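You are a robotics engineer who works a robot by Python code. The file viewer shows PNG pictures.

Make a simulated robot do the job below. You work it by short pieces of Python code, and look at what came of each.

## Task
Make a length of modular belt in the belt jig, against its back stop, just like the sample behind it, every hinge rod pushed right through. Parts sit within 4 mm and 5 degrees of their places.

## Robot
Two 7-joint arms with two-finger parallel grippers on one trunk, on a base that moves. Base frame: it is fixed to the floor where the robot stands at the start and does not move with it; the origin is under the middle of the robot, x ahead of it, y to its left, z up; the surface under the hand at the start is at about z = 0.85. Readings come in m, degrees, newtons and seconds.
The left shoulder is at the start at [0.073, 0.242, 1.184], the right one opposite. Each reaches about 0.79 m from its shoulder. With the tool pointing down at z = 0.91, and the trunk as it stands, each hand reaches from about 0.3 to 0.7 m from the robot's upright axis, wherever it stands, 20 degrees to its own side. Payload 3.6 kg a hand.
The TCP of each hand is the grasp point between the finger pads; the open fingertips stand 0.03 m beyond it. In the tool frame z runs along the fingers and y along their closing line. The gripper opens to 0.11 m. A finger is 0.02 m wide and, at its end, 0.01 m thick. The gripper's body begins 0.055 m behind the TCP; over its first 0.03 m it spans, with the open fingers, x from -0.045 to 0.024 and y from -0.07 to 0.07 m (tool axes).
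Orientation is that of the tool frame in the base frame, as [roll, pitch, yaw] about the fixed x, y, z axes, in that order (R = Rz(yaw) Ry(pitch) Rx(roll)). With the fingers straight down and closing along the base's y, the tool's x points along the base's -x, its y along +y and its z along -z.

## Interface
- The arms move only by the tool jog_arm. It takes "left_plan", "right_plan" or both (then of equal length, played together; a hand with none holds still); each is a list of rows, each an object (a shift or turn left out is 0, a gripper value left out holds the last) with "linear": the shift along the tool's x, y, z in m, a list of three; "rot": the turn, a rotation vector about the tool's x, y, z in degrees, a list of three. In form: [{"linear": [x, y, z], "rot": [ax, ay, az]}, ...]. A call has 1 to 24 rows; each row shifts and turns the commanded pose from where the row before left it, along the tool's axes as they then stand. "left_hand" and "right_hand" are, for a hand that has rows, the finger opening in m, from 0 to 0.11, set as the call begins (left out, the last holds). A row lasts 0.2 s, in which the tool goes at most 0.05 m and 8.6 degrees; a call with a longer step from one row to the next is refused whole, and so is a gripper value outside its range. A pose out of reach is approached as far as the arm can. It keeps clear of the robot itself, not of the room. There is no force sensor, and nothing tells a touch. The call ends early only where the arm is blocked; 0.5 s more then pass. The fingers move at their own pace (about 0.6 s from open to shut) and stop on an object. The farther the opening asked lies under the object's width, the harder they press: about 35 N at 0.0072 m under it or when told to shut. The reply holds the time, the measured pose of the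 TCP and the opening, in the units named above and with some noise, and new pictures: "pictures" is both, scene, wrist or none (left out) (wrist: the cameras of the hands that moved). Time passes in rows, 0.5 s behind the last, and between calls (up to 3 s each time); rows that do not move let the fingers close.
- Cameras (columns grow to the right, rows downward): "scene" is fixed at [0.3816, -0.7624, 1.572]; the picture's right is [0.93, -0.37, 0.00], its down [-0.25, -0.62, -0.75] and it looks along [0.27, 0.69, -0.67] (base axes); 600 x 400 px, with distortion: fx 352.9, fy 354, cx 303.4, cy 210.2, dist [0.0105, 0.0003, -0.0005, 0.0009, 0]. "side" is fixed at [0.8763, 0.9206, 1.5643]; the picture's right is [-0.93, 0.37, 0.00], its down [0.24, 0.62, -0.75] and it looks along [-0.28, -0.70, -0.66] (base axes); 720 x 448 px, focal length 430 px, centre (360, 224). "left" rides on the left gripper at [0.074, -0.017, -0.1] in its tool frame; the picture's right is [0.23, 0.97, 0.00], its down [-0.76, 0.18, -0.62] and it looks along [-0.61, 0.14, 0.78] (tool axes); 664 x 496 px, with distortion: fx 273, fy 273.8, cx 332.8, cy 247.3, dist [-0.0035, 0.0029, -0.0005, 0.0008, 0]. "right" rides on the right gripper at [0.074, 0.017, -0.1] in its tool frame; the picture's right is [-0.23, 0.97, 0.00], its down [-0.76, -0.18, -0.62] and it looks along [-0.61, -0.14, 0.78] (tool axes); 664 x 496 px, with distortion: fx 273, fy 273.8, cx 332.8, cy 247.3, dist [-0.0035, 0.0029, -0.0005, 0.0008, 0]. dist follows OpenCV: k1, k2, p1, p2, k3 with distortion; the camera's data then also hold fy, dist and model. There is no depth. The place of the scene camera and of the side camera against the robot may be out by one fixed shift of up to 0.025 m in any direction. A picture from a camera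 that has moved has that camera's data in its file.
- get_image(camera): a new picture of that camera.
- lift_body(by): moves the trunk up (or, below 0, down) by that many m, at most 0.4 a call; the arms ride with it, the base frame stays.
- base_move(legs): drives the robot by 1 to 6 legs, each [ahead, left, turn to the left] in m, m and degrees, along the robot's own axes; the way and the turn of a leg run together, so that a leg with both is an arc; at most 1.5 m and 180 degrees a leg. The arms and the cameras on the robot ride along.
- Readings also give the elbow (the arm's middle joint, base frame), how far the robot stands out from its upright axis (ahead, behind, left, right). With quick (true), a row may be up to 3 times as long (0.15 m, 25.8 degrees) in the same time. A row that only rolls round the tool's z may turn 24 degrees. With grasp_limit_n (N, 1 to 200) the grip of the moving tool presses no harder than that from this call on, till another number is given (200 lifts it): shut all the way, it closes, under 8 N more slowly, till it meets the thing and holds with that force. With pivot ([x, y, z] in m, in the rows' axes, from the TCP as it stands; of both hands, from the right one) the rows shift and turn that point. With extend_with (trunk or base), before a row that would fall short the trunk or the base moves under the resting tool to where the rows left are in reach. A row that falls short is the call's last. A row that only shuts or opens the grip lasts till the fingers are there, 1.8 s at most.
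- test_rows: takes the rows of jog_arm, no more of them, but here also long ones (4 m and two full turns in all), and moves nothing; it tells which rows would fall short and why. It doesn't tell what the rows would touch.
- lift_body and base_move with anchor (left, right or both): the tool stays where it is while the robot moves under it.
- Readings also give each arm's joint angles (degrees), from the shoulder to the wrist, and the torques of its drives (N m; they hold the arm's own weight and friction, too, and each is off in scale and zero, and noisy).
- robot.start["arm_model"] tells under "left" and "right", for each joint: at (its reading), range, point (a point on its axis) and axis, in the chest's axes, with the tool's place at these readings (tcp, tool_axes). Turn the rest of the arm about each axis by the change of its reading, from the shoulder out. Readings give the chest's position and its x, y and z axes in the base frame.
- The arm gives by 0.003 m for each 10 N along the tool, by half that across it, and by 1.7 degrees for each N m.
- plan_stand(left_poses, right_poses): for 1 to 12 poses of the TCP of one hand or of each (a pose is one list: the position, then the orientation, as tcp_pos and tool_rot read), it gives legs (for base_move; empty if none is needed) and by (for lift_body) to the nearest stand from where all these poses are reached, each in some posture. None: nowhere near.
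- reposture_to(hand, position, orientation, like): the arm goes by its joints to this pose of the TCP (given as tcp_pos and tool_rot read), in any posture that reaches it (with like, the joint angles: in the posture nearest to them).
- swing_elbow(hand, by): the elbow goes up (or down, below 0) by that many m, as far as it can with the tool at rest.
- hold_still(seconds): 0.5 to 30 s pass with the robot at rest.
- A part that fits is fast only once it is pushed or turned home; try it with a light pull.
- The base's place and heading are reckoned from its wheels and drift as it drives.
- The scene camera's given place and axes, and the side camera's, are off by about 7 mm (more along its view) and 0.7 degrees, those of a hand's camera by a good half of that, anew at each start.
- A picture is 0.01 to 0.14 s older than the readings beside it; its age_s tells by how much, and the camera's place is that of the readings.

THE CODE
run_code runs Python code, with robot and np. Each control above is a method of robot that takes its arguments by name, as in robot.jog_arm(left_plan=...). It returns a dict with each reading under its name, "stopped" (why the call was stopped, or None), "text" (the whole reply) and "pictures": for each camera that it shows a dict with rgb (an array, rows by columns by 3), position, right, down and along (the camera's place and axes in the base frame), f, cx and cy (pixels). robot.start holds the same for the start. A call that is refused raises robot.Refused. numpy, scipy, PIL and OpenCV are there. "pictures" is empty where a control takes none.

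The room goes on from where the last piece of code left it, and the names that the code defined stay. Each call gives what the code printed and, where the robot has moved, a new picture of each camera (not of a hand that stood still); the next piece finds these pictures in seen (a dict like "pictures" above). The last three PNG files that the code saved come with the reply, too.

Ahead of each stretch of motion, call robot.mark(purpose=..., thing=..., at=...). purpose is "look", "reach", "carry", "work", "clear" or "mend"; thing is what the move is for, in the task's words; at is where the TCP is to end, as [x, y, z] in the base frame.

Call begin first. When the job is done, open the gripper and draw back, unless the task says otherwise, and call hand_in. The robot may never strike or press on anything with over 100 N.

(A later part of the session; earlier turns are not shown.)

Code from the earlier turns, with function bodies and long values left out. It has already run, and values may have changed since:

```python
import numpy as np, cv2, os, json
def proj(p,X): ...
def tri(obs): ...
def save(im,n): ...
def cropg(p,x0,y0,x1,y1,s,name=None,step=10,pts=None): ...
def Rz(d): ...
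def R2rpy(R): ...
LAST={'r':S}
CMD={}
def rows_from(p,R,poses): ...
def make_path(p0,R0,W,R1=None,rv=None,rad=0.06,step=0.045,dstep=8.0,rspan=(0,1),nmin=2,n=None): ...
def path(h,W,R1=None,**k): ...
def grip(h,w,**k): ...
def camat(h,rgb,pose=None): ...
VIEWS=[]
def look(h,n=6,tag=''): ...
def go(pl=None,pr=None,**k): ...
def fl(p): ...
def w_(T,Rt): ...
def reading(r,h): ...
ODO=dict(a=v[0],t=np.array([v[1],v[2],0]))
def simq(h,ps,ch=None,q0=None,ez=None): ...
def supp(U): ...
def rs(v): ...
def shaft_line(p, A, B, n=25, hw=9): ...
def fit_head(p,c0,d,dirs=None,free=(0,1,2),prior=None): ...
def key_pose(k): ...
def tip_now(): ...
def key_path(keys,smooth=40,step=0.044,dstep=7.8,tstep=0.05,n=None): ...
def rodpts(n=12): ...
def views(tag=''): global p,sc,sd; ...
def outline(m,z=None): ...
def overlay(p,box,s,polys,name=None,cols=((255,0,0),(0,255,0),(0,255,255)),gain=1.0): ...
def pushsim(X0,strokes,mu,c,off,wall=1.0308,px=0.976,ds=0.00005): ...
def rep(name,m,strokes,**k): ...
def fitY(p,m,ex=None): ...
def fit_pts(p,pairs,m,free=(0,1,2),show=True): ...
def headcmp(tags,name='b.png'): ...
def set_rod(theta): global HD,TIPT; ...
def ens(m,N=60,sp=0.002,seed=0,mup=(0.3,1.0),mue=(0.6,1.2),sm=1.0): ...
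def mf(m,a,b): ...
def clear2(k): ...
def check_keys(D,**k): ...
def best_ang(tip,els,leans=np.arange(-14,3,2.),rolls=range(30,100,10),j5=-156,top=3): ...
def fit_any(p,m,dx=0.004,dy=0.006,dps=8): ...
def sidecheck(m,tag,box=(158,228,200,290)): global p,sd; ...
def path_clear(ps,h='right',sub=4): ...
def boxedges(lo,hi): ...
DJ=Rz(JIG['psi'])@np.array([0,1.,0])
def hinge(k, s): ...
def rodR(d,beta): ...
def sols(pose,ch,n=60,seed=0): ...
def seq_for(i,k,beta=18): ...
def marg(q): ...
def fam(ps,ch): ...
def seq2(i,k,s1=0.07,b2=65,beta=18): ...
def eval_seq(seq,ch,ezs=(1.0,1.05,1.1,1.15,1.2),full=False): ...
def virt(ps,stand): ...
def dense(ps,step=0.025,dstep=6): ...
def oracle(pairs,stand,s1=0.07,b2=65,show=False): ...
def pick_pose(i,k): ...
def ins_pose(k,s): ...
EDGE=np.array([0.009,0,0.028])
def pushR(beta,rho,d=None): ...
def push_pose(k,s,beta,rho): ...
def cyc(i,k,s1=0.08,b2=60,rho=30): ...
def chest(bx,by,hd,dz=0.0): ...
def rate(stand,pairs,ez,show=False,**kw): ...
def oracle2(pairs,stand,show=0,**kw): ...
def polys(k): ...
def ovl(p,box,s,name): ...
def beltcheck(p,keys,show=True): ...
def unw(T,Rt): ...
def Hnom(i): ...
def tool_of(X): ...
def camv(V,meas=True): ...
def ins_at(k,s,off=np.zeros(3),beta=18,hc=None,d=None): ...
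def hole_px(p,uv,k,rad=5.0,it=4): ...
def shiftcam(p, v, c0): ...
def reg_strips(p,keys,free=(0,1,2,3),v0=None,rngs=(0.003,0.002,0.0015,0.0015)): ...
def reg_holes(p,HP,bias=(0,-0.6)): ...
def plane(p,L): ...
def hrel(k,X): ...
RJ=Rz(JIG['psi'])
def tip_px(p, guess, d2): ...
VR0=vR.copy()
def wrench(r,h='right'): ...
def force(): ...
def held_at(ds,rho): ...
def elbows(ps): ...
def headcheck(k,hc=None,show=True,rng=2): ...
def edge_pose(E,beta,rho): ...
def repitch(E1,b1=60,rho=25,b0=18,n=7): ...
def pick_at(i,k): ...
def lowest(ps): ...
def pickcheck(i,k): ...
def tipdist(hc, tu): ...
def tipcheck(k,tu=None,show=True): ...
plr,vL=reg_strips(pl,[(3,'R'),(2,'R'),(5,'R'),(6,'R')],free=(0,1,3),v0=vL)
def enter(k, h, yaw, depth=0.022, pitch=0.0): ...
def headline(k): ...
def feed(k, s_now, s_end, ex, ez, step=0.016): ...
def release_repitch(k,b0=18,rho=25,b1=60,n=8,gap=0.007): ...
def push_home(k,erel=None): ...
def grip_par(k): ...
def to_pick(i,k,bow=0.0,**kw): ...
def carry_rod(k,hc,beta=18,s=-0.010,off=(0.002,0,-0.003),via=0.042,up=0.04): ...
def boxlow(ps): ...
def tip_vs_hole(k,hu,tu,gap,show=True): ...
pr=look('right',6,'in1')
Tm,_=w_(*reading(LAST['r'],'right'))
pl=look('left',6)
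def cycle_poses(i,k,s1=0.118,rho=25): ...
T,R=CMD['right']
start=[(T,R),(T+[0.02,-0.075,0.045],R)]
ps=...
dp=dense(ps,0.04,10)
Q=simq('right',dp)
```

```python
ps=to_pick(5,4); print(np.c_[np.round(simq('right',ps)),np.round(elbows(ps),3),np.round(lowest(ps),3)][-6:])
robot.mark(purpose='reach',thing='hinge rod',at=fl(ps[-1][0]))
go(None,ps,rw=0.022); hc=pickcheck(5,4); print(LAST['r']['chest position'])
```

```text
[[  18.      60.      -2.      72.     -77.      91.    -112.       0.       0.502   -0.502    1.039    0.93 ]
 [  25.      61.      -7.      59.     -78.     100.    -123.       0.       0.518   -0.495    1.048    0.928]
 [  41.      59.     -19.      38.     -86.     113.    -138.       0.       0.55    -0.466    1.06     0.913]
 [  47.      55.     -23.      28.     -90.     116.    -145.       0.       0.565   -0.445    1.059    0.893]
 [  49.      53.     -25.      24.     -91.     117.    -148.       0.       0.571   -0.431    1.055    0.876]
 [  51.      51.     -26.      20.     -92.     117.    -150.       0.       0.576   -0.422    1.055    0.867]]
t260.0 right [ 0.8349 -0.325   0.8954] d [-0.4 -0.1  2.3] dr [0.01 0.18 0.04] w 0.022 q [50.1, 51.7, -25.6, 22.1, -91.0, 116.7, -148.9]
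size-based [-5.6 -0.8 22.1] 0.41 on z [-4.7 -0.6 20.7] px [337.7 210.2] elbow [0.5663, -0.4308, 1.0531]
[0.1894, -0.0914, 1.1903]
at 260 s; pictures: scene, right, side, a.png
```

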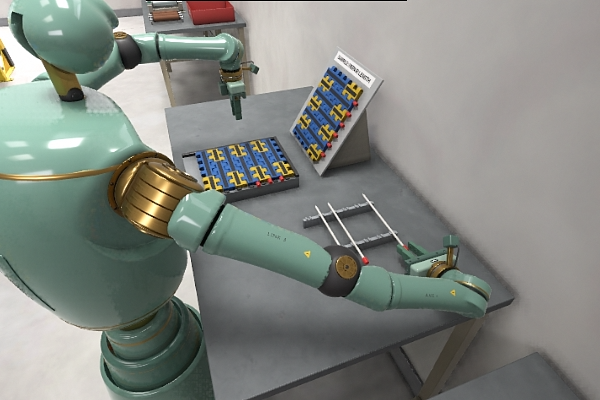

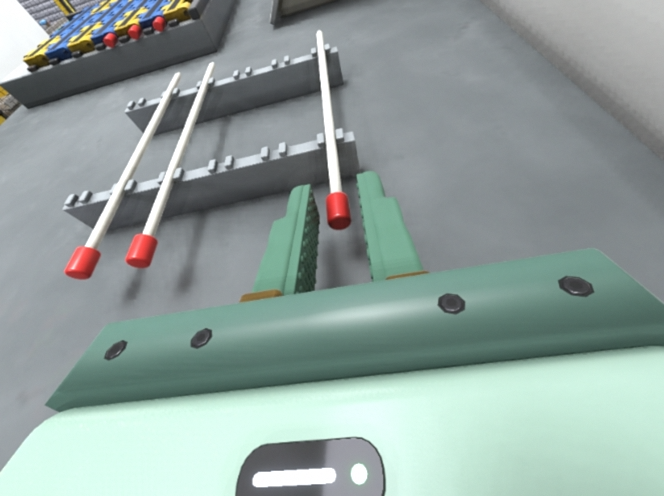

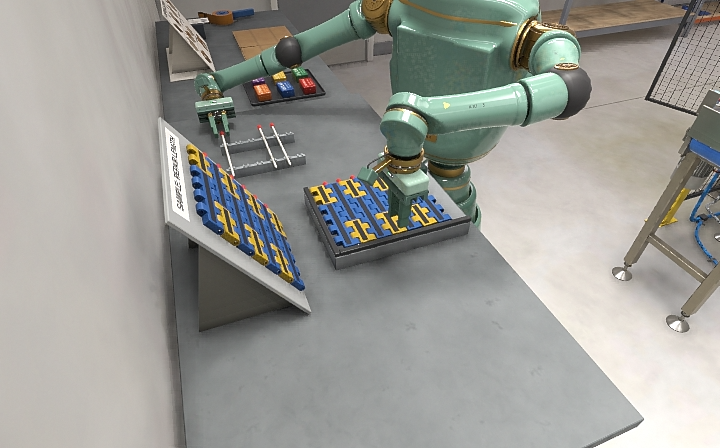

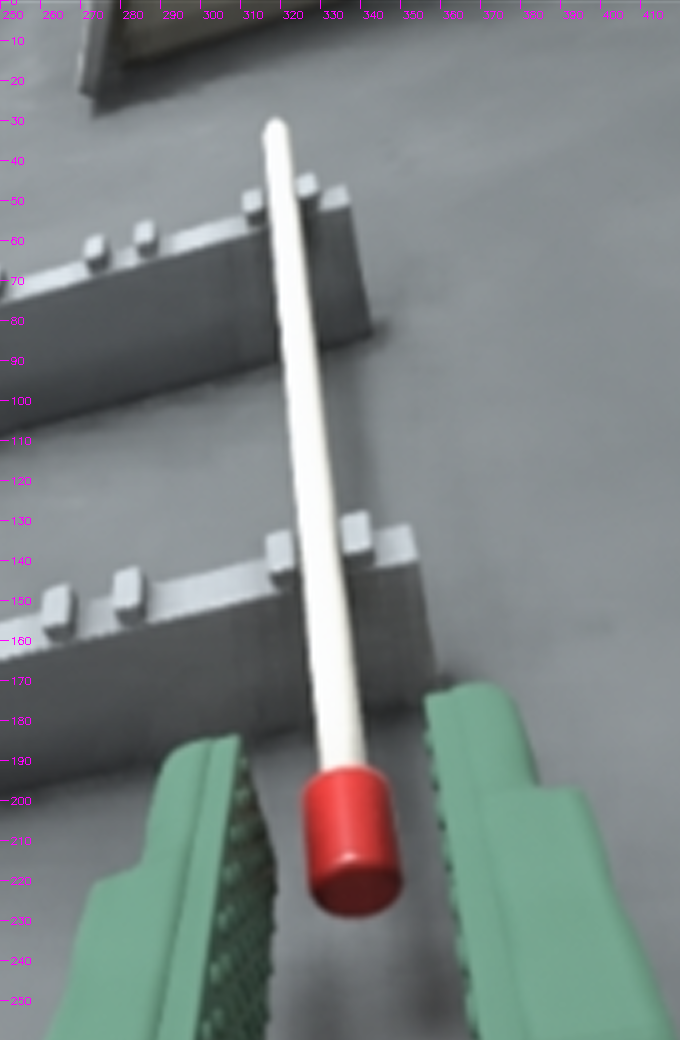

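```python
HCT=np.array([-0.0052,0,0.0214])
ps=carry_rod(4,HCT,beta=18,s=-0.012,off=(0.0022,0,-0.002))
print(np.c_[np.round(simq('right',ps)),np.round(elbows(ps),3),np.round([hrel(4,p_[0]+p_[1]@HCT+0.2375*DJ) for p_ in ps])])
robot.mark(purpose='reach',thing='hinge rod',at=fl(CMD['right'][0]))
grip('right',0.002)
robot.mark(purpose='carry',thing='hinge rod',at=fl(ps[-1][0]))
go(None,ps); print(LAST['r']['right_elbow'],LAST['r']['right_joint torques']); headline(4)
pr=look('right',10,'tip4'); save(cropg(dict(pr,rgb=np.clip(pr['rgb']*1.4,0,255).astype(np.uint8)),275,0,365,55,12),'b.png')
pl=look('left',8); plr,vL=reg_strips(pl,[(3,'R'),(4,'R'),(5,'R'),(6,'R')],free=(0,1,3),v0=vL)
u=proj(plr,hinge(4,0)); save(cropg(pl,int(u[0])-30,int(u[1])-20,int(u[0])+60,int(u[1])+35,11,pts=[u]),'c.png')
```

```text
[[  45.      55.     -22.      32.     -88.     113.    -141.       0.       0.561   -0.444    1.052  326.    -141.       0.   ]
 [  28.      60.     -10.      54.     -79.     101.    -127.       0.       0.523   -0.487    1.044  300.    -133.      21.   ]
 [  11.      62.      -0.      70.     -71.      91.    -120.       0.       0.487   -0.516    1.041  263.    -123.      21.   ]
 [  -4.      62.       9.      83.     -67.      83.    -115.       0.       0.455   -0.537    1.043  226.    -113.      22.   ]
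 [ -16.      60.      18.      93.     -65.      77.    -112.       0.       0.425   -0.552    1.043  189.    -103.      22.   ]
 [ -26.      57.      24.     103.     -66.      72.    -108.       0.       0.395   -0.56     1.041  152.     -93.      22.   ]
 [ -33.      53.      29.     111.     -68.      69.    -105.       0.       0.365   -0.566    1.039  115.     -82.      22.   ]
 [ -39.      49.      31.     119.     -70.      66.    -103.       0.       0.335   -0.569    1.039   78.     -72.      23.   ]
 [ -44.      46.      32.     126.     -72.      62.    -101.       0.       0.305   -0.569    1.041   41.     -61.      22.   ]
 [ -46.      43.      28.     131.     -76.      57.     -99.       0.       0.288   -0.566    1.039   11.     -41.      13.   ]
 [ -45.      43.      23.     132.     -78.      54.     -98.       0.       0.289   -0.563    1.033    2.     -27.       3.   ]
 [ -43.      43.      21.     132.     -79.      52.     -96.       0.       0.295   -0.561    1.028    2.     -17.       0.   ]
 [ -41.      44.      19.     132.     -80.      51.     -94.       0.       0.299   -0.56     1.025    2.     -11.      -2.   ]]
t260.6 right [ 0.8353 -0.325   0.895 ] d [-0.  -0.1  1.9] dr [-0.06  0.21  0.02] w 0.0105 q [50.9, 51.4, -26.1, 20.9, -91.5, 117.2, -149.6]
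t263.7 right [ 0.5138 -0.189   0.9105] d [0.4 0.6 0.4] dr [-0.1   0.25 -0.19] w 0.0105 q [-38.4, 37.0, 20.7, 131.9, -87.9, 59.5, -92.8]
[0.273, -0.5429, 1.0033] [-1.32, 3.45, 4.86, 4.13, 0.9, -0.04, -0.03]
head by readings [   2.62 -247.85   -1.6 ]
reg [ 1.04 -0.76 -2.  ] 0.24 n[66, 125, 66, 107] ends[22, 31, 22, 17] rms0.23
at 264 s; pictures: scene, right, side, b.png, c.png
```

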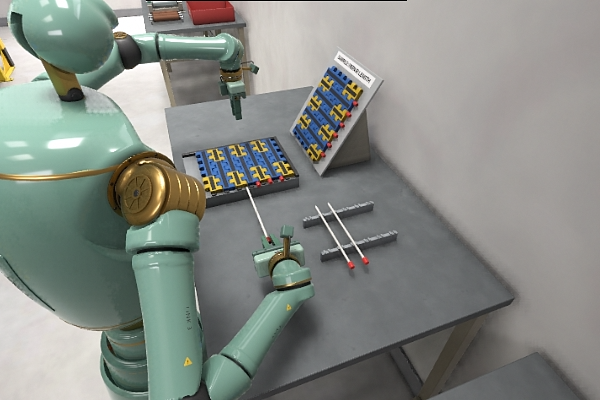

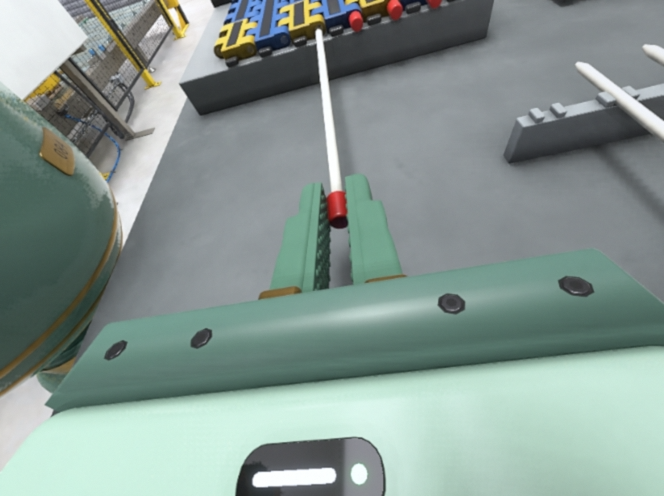

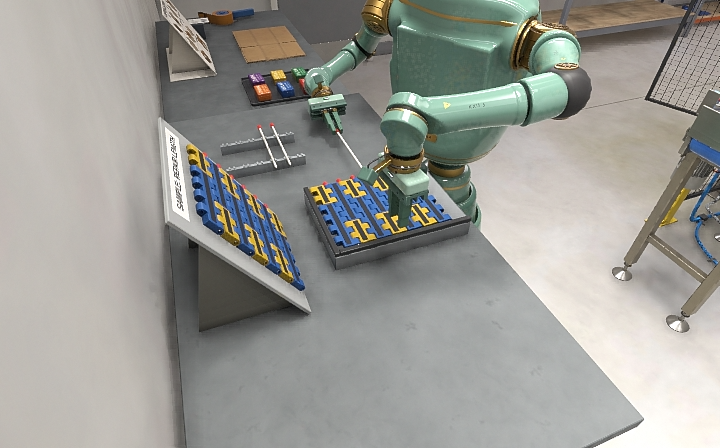

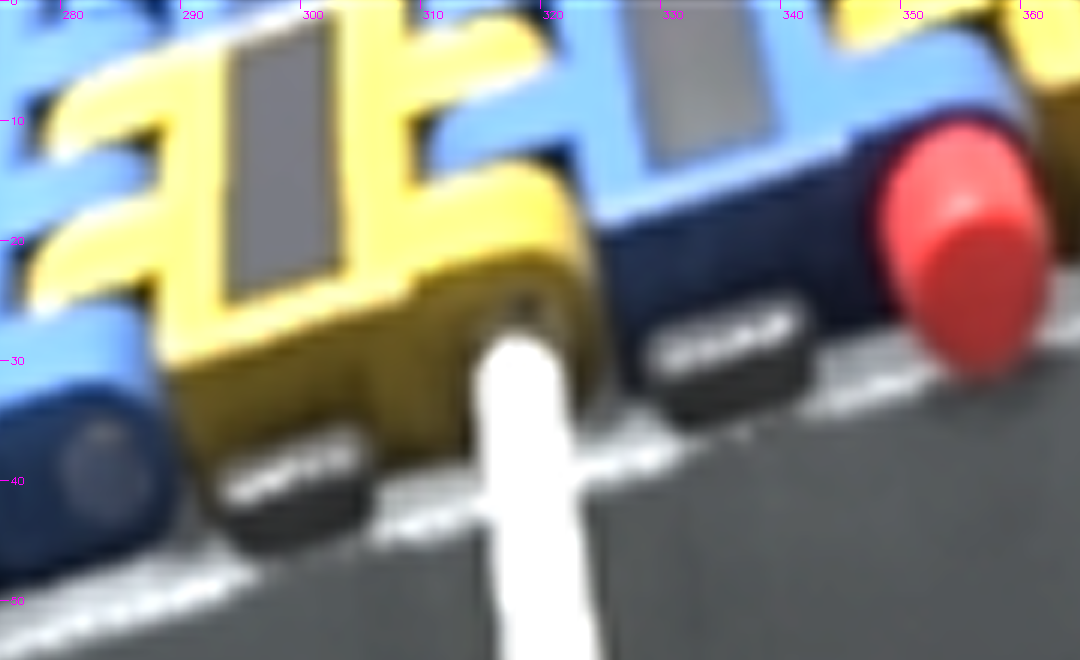

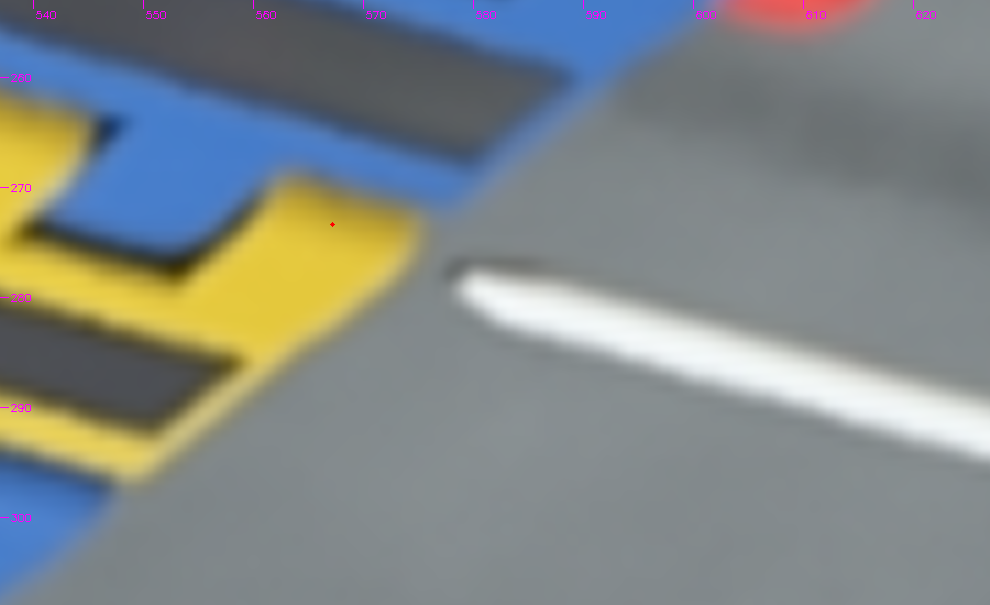

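```python
tu=tip_px(pr,[318.2,28],[-0.1,-1]); print(tu)
pm=shiftcam(camv([V for V in VIEWS if V['h']=='right'][-1]),VR0,hinge(3.5,0))
HP={j:hole_px(pr,g,j)[0] for j,g in((5,[283.6,39.5]),(6,[250.5,49.5]))}; HP[4]=np.array([318.6,28.6]); print(HP)
prr,vR=reg_holes(pm,HP)
tip,rr=tri([(prr,tu+[0.1,1.2]),(plr,np.array([578.3,278.4]))]); print(hrel(4,tip),rr)
h=tip_vs_hole(4,[318.6,28.0],tu,0.0095)
```

```text
[317.9993  28.3216]
{5: array([283.7471,  39.2495]), 6: array([250.6149,  49.2282]), 4: array([318.6,  28.6])}
holes [ 0.57  3.41 -0.8 ] 0.01 [ 0.14 -0.09 -0.2  -0.    0.03  0.11]
[ -0.37 -12.7    3.03] [array([-0.1, -0. ]), array([ 0. , -0.1])]
rod in tool: pitch 18.28 yaw -0.46 dist 0.3477
tip - hole [-0.42 -9.5   1.91] hole vs map [ 1.9  -0.85 -2.76]
at 264 s; pictures: a.png
```

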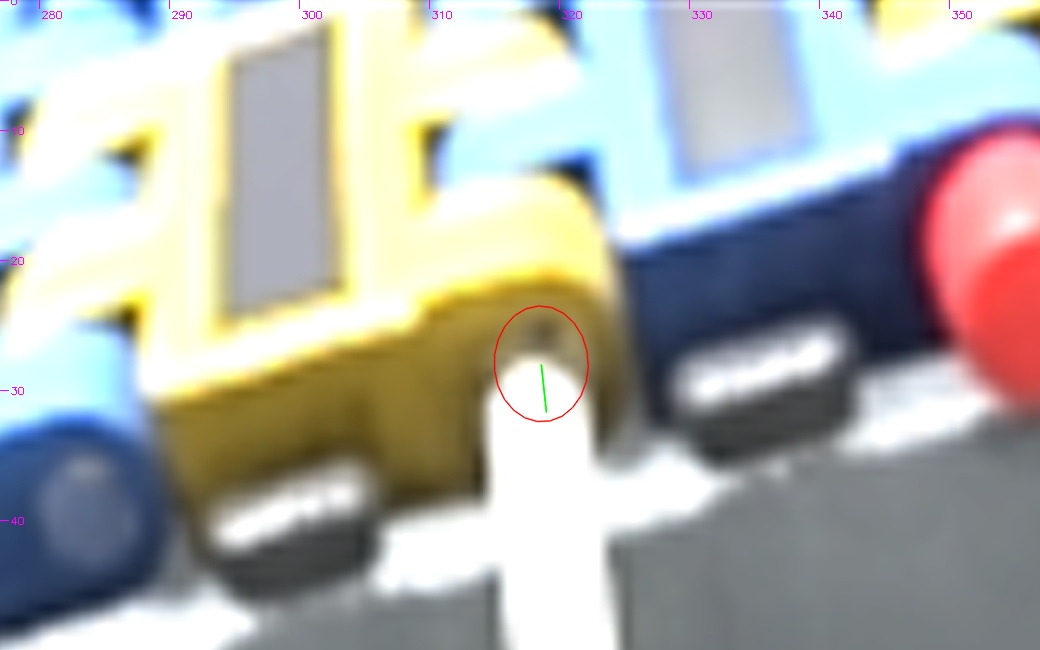

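```python
ps=enter(4,[-0.5,-11.5,2.4],-0.15,pitch=-0.25)
tau0=np.array(LAST['r']['right_joint torques'])
robot.mark(purpose='work',thing='hinge rod',at=fl(ps[-1][0]))
go(None,ps); force(); h=headline(4)
pr=look('right',6,'in4'); save(cropg(pr,250,0,400,240,4.5),'a.png'); print(LAST['r']['right_elbow'])
ps=feed(4,0.022,0.118,0,0); print(np.c_[np.round(simq('right',ps)),np.round(elbows(ps),3)])
```

```text
t265.0 right [ 0.5143 -0.1554  0.9099] d [0.7 0.7 1.1] dr [0.02 0.25 0.01] w 0.0105 q [-32.3, 37.2, 13.4, 133.3, -94.9, 55.6, -84.4]
dtau [ 0.83 -0.11 -1.07  0.53 -0.03 -0.08  0.03] F on env [ 0.7  6.7 -1.9] per N along y [ 0.13 -0.06 -0.16  0.17  0.04 -0.   -0.  ]
head by readings [   2.77 -214.27   -2.28]
[0.2914, -0.53, 0.9851]
[[ -31.      37.      11.     133.     -97.      55.     -83.       0.       0.3     -0.526    0.98 ]
 [ -28.      37.       8.     134.    -100.      53.     -79.       0.       0.309   -0.519    0.972]
 [ -25.      37.       4.     134.    -104.      52.     -75.       0.       0.317   -0.511    0.963]
 [ -21.      36.       1.     134.    -108.      51.     -71.       0.       0.326   -0.502    0.954]
 [ -18.      35.      -3.     134.    -113.      51.     -67.       0.       0.333   -0.491    0.945]
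 [ -15.      34.      -6.     133.    -117.      52.     -64.       0.       0.34    -0.479    0.936]
 [ -13.      33.      -8.     133.    -119.      52.     -62.       0.       0.343   -0.472    0.932]]
at 265 s; pictures: scene, right, side, a.png
```

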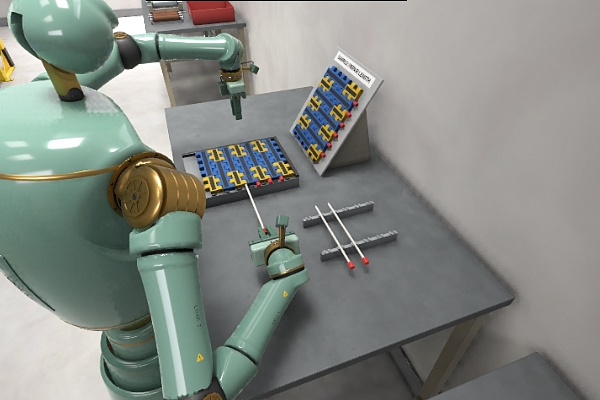

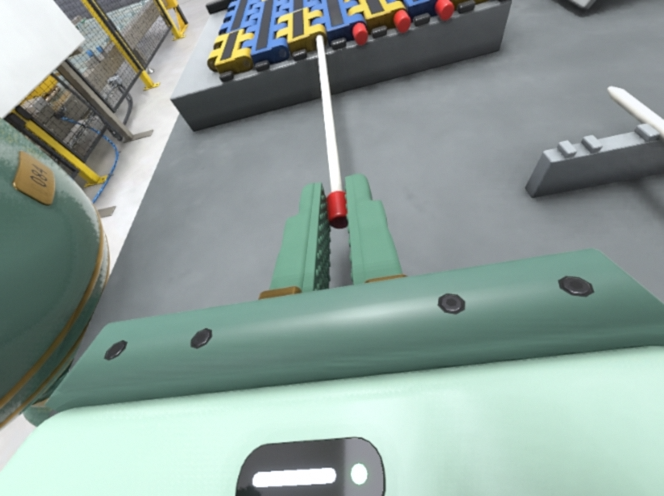

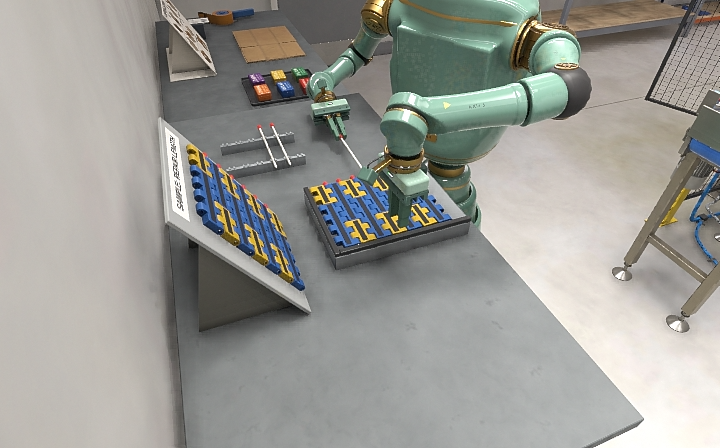

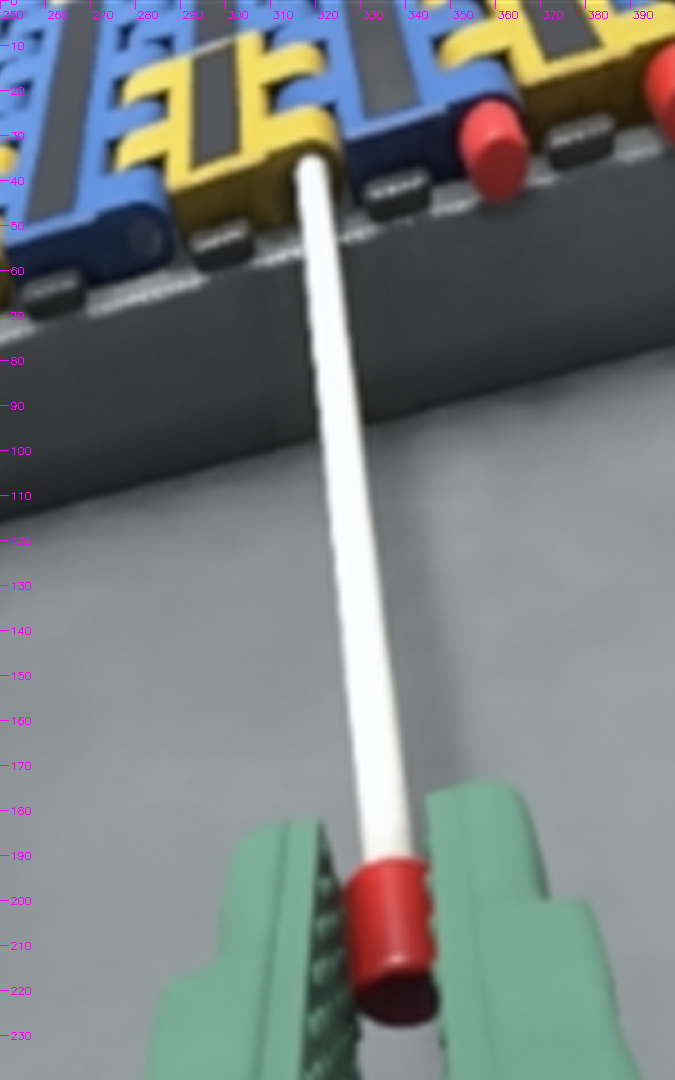

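```python
ps=feed(4,0.022,0.098,0.0005,0.0003)
robot.mark(purpose='work',thing='hinge rod',at=fl(ps[-1][0]))
go(None,ps); print(LAST['r']['right_elbow'],LAST['r']['right_joint torques']); h=headline(4)
pr=look('right',6,'in4'); save(cropg(pr,230,20,430,240,4.5),'b.png')
Tm,_=w_(*reading(LAST['r'],'right'))
if abs((Tm-CMD['right'][0])[1])<0.002:
    EREL=np.array([0.002,-0.016,-0.0035]); d=release_repitch(4,rho=28)
```

```text
t266.7 right [ 0.5135 -0.0812  0.909 ] d [-0.5 -1.1  0.5] dr [0.09 0.27 0.12] w 0.0105 q [-17.6, 34.9, -3.4, 133.7, -113.2, 51.3, -66.4]
[0.3258, -0.4946, 0.9437] [1.0, 2.95, 3.11, 4.82, 0.63, -0.26, -0.03]
head by readings [   1.02 -140.07   -3.11]
elbow [0.946 0.952 0.959 0.967 0.976 0.982 0.987 0.99 ] q [  22.   50.  -25.  127. -124.   99.  -35.    0.]
t267.3 right [ 0.5138 -0.081   0.9086] d [-0.2 -0.9  0.1] dr [0.03 0.29 0.13] w 0.0184 q [-17.5, 34.9, -3.5, 133.6, -113.2, 51.3, -66.4]
t269.4 right [ 0.5241 -0.0987  0.9142] d [ 0.6 -0.9  0.8] dr [-0.26  0.07 -0.12] w 0.0184 q [22.6, 49.9, -25.4, 127.0, -124.4, 99.2, -34.5]
end - edge [-2.4  7.6 -4. ] 0.35 px [327.9 150.5] [0.4992, -0.4635, 0.9877]
at 269 s; pictures: scene, right, side, b.png
```

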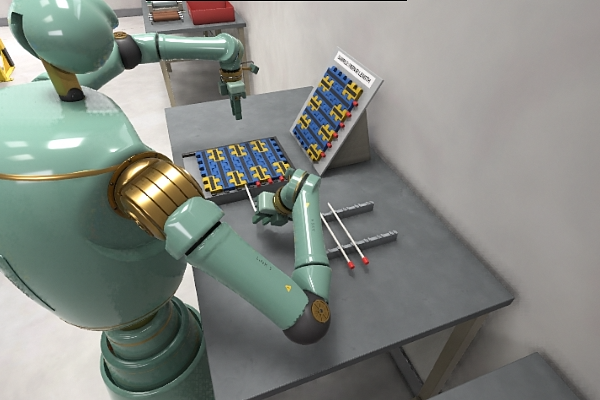

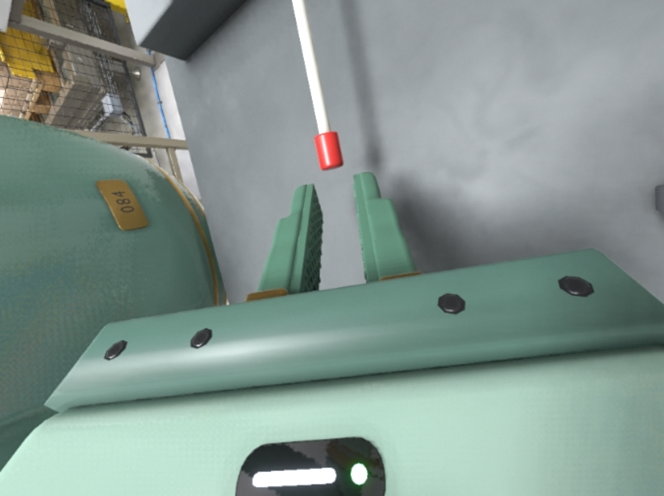

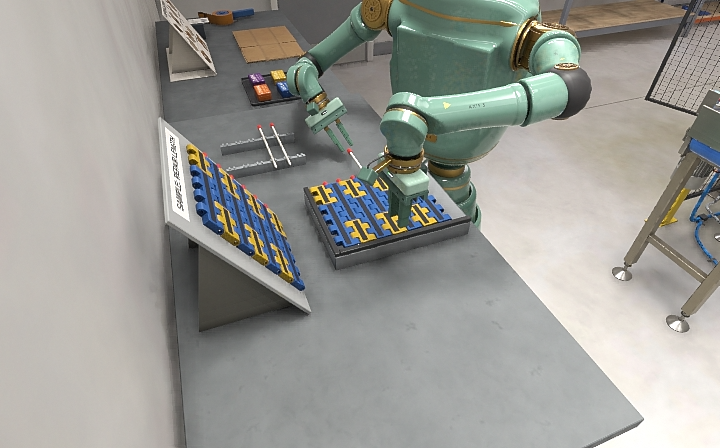

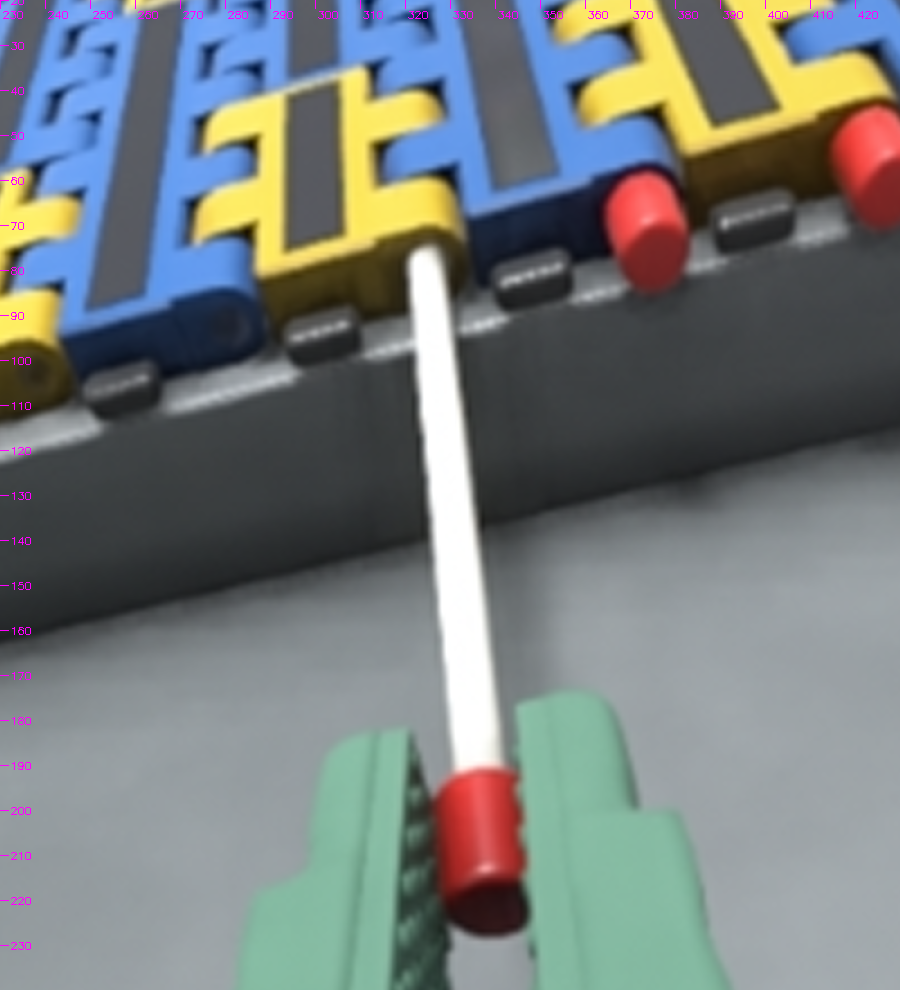

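```python
def push_home(k,erel=None,d0=(0,0,0)):
    erel=EREL if erel is None else erel
    T,R=CMD['right']; tg=hinge(k,0)+RJ@erel-R@EDGE; t1=tg-0.008*DJ; t0=T+DJ*0.001+np.array(d0)
    ps=[(t0,R)]+make_path(t0,R,[t1],R,step=0.018)+[(tg-0.003*DJ,R),(tg,R)]
    E=elbows(ps); print('elbow',np.round(E[-1],3),E[:,2].min().round(3),np.round(simq('right',ps)[-1]))
    assert E[:,2].min()>0.94
    robot.mark(purpose='work',thing='hinge rod',at=fl(tg))
    go(None,ps,rw=0.001); print(LAST['r']['right_elbow'],LAST['r']['right_joint torques'])
    pr=look('right',8,'home%d'%k); save(cropg(pr,220,40,440,230,5),'a.png')
push_home(4,erel=np.array([0.0012,-0.016,-0.004]),d0=(-0.0008,0,-0.0012)); pl=look('left',6); save(cropg(pl,330,120,664,350,3.5),'c.png')
```

```text
elbow [ 0.537 -0.321  0.961] 0.961 [  42.   28.  -42.  111. -137.  102.  -28.    0.]
t272.2 right [0.5249 0.0391 0.9148] d [ 0.6 -0.6  0.8] dr [-0.35  0.15 -0.08] w 0.0002 q [41.8, 28.1, -42.3, 111.3, -137.2, 102.4, -27.3]
[0.5315, -0.3251, 0.9631] [8.56, -1.21, 5.89, 3.12, 0.56, -0.59, -0.1]
at 272 s; pictures: scene, right, side, a.png, c.png
```

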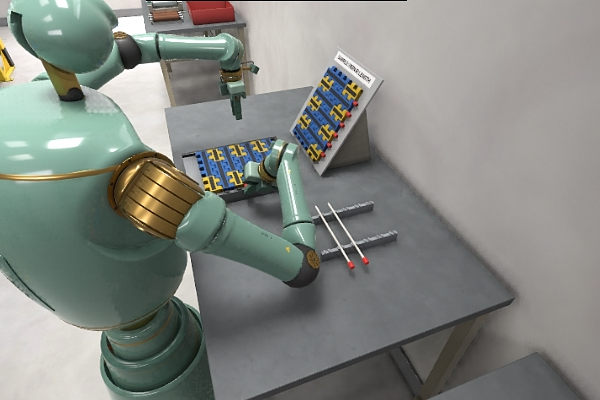

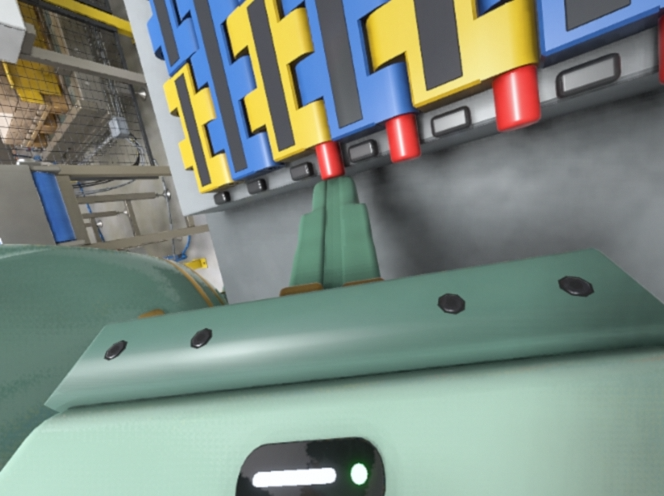

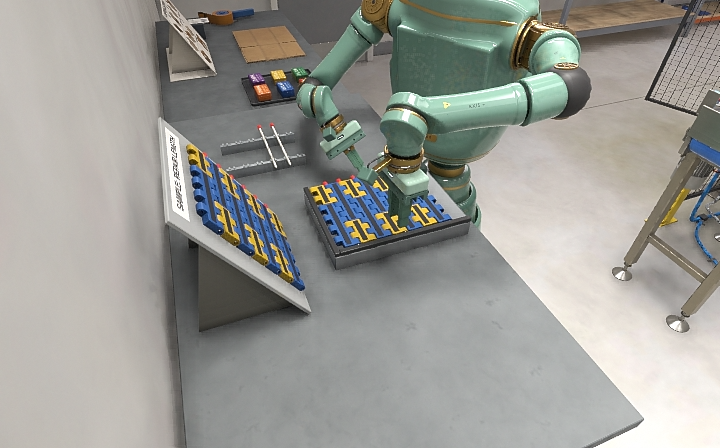

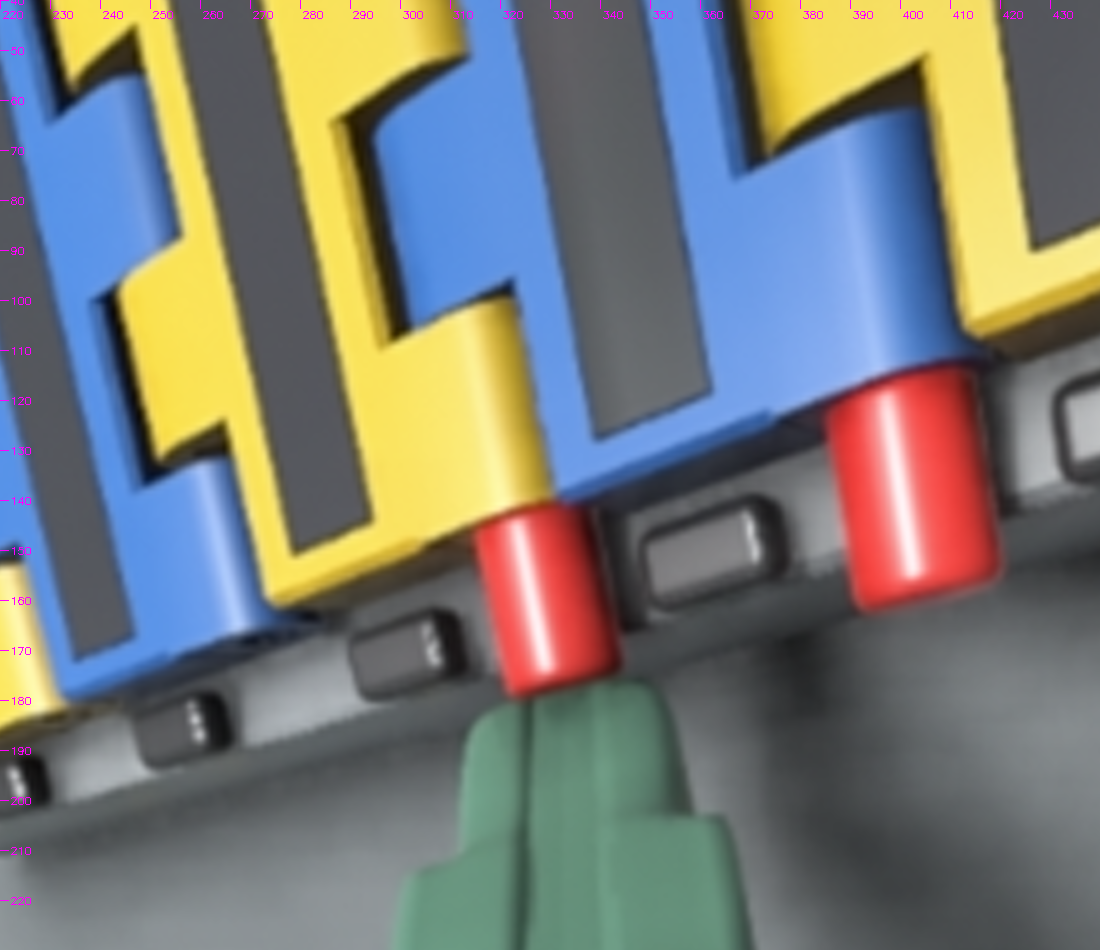

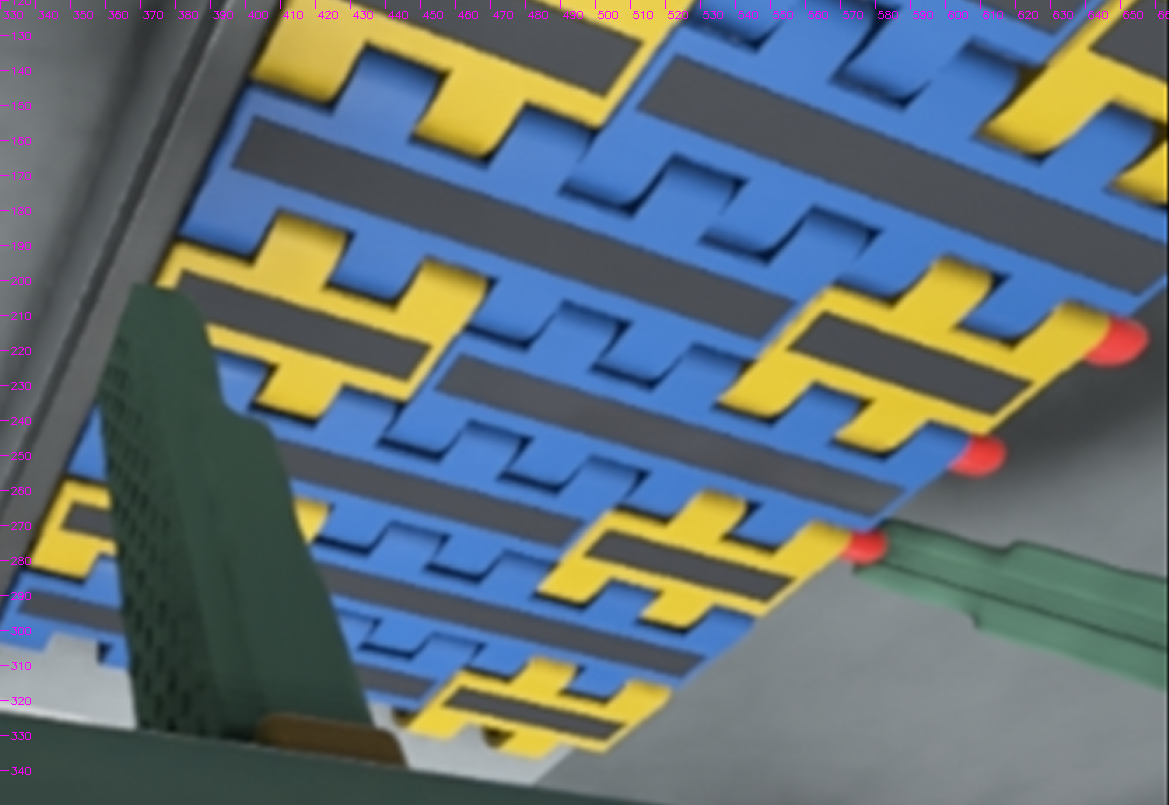

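```python
DONE=[1,2,3,4]
T,R=CMD['right']; tgt=T+[0.035,-0.08,0.05]
robot.mark(purpose='clear',thing='hinge rod',at=fl(tgt))
go(None,path('right',[T-0.03*DJ+[0,0,0.012],tgt],pushR(56,22),rad=0.02),rw=0.022)
r=LAST['r']; bx,by,hd=r['robot x, y, heading']; hw=hd+ODO['a']
dl=Rz(-hw)@np.array([-0.09,0,0]); print(dl)
robot.mark(purpose='reach',thing='hinge rod',at=fl(pick_at(2,5)[0]))
r=robot.base_move(legs=[[float(dl[0]),float(dl[1]),0.0]]); LAST['r']=r; print(r['text'])
for h in('left','right'):
    CMD[h]=list(w_(*reading(r,h))); print(h,CMD[h][0],R2rpy(CMD[h][1]))
pl=look('left',8,'B'); pr=look('right',8,'B')
ovl(pl,(320,0,664,350),3,'a.png')
```

```text
t273.5 right [ 0.5617 -0.0414  0.9617] d [ 2.4 -1.  -2.2] dr [-0.16  0.02 -0.01] w 0.0218 q [37.5, 42.8, -29.9, 123.0, -129.5, 102.7, -31.1]
[-0.0785  0.044   0.    ]
time: 275.1
left_tcp_pos: [0.4845, 0.3429, 1.0129]
left_tool_rot: [-179.8, 0.0, 3.5]
left_width: 0.0267
left_joint angles: [106.1, 29.3, -100.7, 71.4, 130.9, -103.3, -130.9]
left_joint torques: [18.59, -0.62, 6.73, -1.87, 0.12, -0.14, -0.02]
left_elbow: [0.1943, 0.3801, 1.2219]
right_tcp_pos: [0.4735, -0.0484, 0.9631]
right_tool_rot: [-154.0, -31.0, 74.0]
right_width: 0.0218
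right_joint angles: [37.6, 42.8, -30.0, 122.9, -129.5, 102.8, -31.1]
right_joint torques: [6.71, 2.5, 6.45, 2.42, 0.59, -0.19, -0.07]
right_elbow: [0.446, -0.4063, 0.9914]
trunk travel left (down, up): [-0.303, 0.46]
robot x, y, heading: [0.0497, -0.1139, 27.6]
stands out: [0.691, 0.31, 0.441, 0.52]
chest position: [0.1002, -0.0886, 1.1899]
chest axes: [[0.8748, 0.4622, -0.1453], [-0.4671, 0.8842, 0.0002], [0.1286, 0.0677, 0.9894]]
left [0.4757 0.3478 1.0132] [-179.8981   -0.0703    4.477 ]
right [ 0.4721 -0.0424  0.9625] [-154.0156  -30.9976   74.96  ]
at 275 s; pictures: scene, right, left, side, a.png
```

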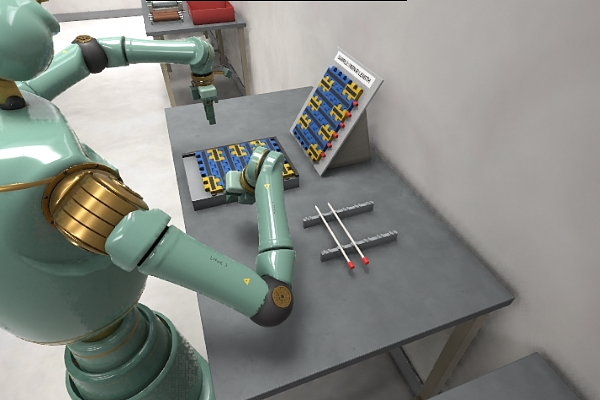

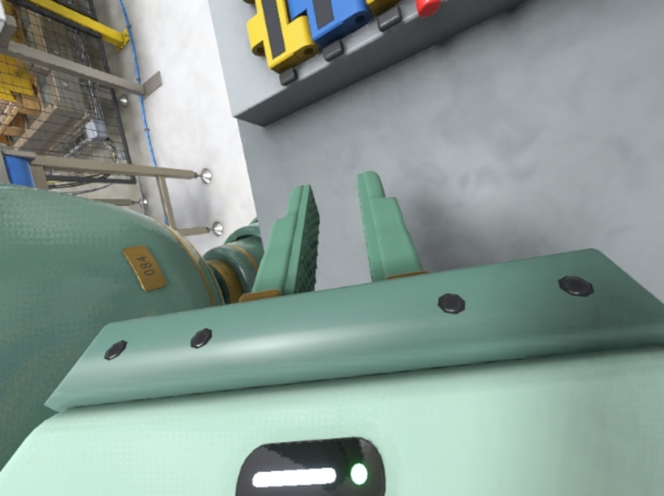

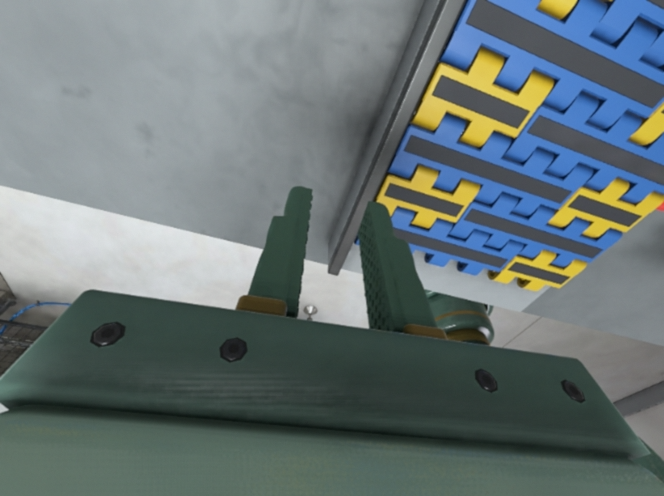

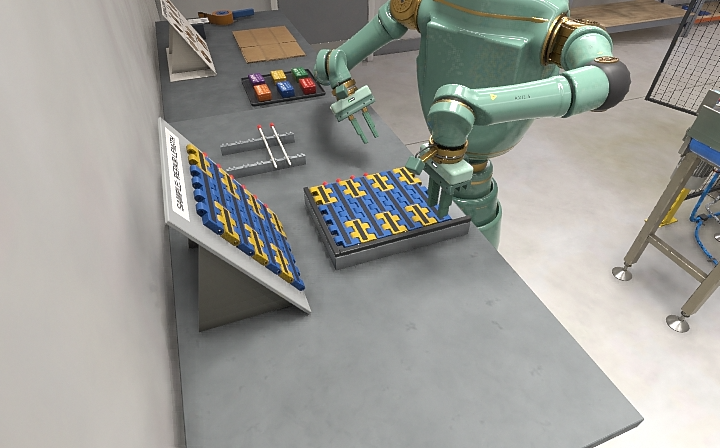

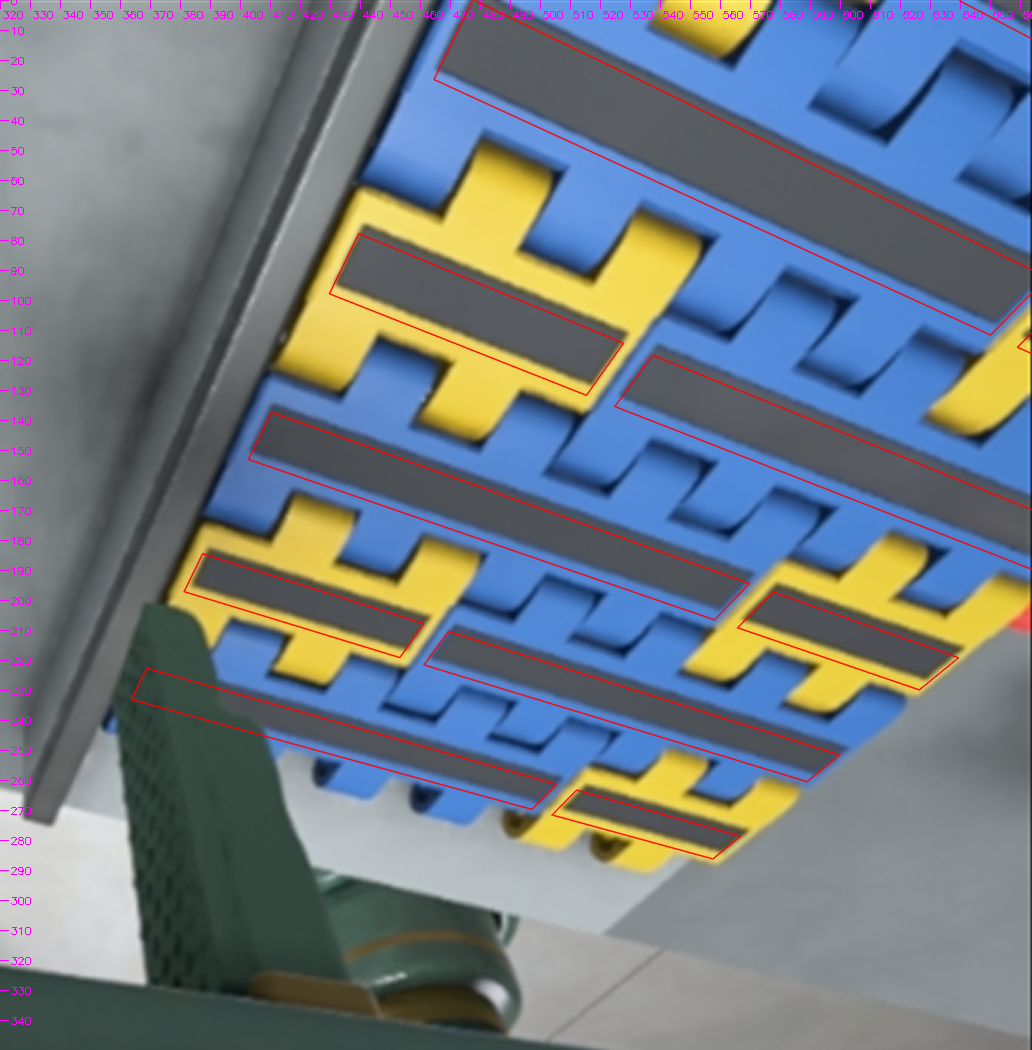

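```python
LV=[V for V in VIEWS if V['h']=='left']; pA=camat('left',LV[-2]['rgb'],pose=LV[-2]['cmd']); pB=camat('left',LV[-1]['rgb'],pose=LV[-1]['cmd'])
keys=[(5,'R'),(4,'R'),(6,'R'),(7,'R'),(3,'L')]
_,vA=reg_strips(pA,keys,free=(0,1,3),v0=[0,0,-0.002,0]); _,vB=reg_strips(pB,keys,free=(0,1,3),v0=[0.002,0,-0.002,0])
_,vA3=reg_strips(pA,keys,v0=[0,0,-0.002,0]); _,vB3=reg_strips(pB,keys,v0=[0.002,0,-0.002,0])
beltcheck(pB,[(5,'L'),(4,'L'),(6,'L'),(7,'L'),(5,'R'),(4,'R'),(6,'R'),(7,'R')]);
# right camera: side stops and strips
pRB=camv([V for V in VIEWS if V['h']=='right'][-1]); _,vRB=reg_strips(pRB,[(7,'R'),(6,'R')],free=(0,1),v0=[0.002,0,-0.003,0])
overlay(pRB,(220,0,460,100),5,[polys((7,'R')),polys((6,'R')),np.array([hinge(4,0),hinge(4,-0.015)])],'a.png');
```

```text
reg [ 1.07 -0.04 -2.  ] 0.30 n[66, 125, 110, 66, 127] ends[22, 31, 20, 22, 33] rms0.17
reg [ 2.41 -1.28 -2.  ] 0.24 n[66, 108, 127, 66, 119] ends[22, 29, 33, 22, 31] rms0.36
reg [ 1.4   0.39 -1.42] 0.35 n[66, 125, 111, 66, 127] ends[22, 31, 21, 22, 33] rms0.16
reg [ 2.61 -0.49 -1.05] 0.36 n[66, 108, 126, 66, 119] ends[22, 29, 32, 22, 31] rms0.28
group [ 2.12 -0.55 -1.02] 0.27 n[128, 66, 64, 93, 66, 108, 127, 66] ends[34, 22, 20, 19, 22, 29, 33, 22] rms0.25
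   (5, 'L') [0.02 0.7 ] 0.15 n[128] ends[34] rms0.19
   (4, 'L') [0.06 0.05] -0.10 n[66] ends[22] rms0.16
   (6, 'L') [ 0.02 -0.55] 0.21 n[64] ends[20] rms0.10
   (7, 'L') [ 0.15 -0.4 ] -0.00 n[94] ends[20] rms0.15
   (5, 'R') [-0.09  0.62] 0.27 n[66] ends[22] rms0.11
   (4, 'R') [-0.08  0.21] -0.07 n[108] ends[29] rms0.20
   (6, 'R') [-0.02 -0.55] 0.04 n[128] ends[34] rms0.14
   (7, 'R') [ 0.06 -1.15] -0.11 n[66] ends[22] rms0.08
reg [ 2.08 -0.5  -3.  ] 0.00 n[33, 16] ends[11, 8] rms0.26
at 275 s; pictures: a.png
```

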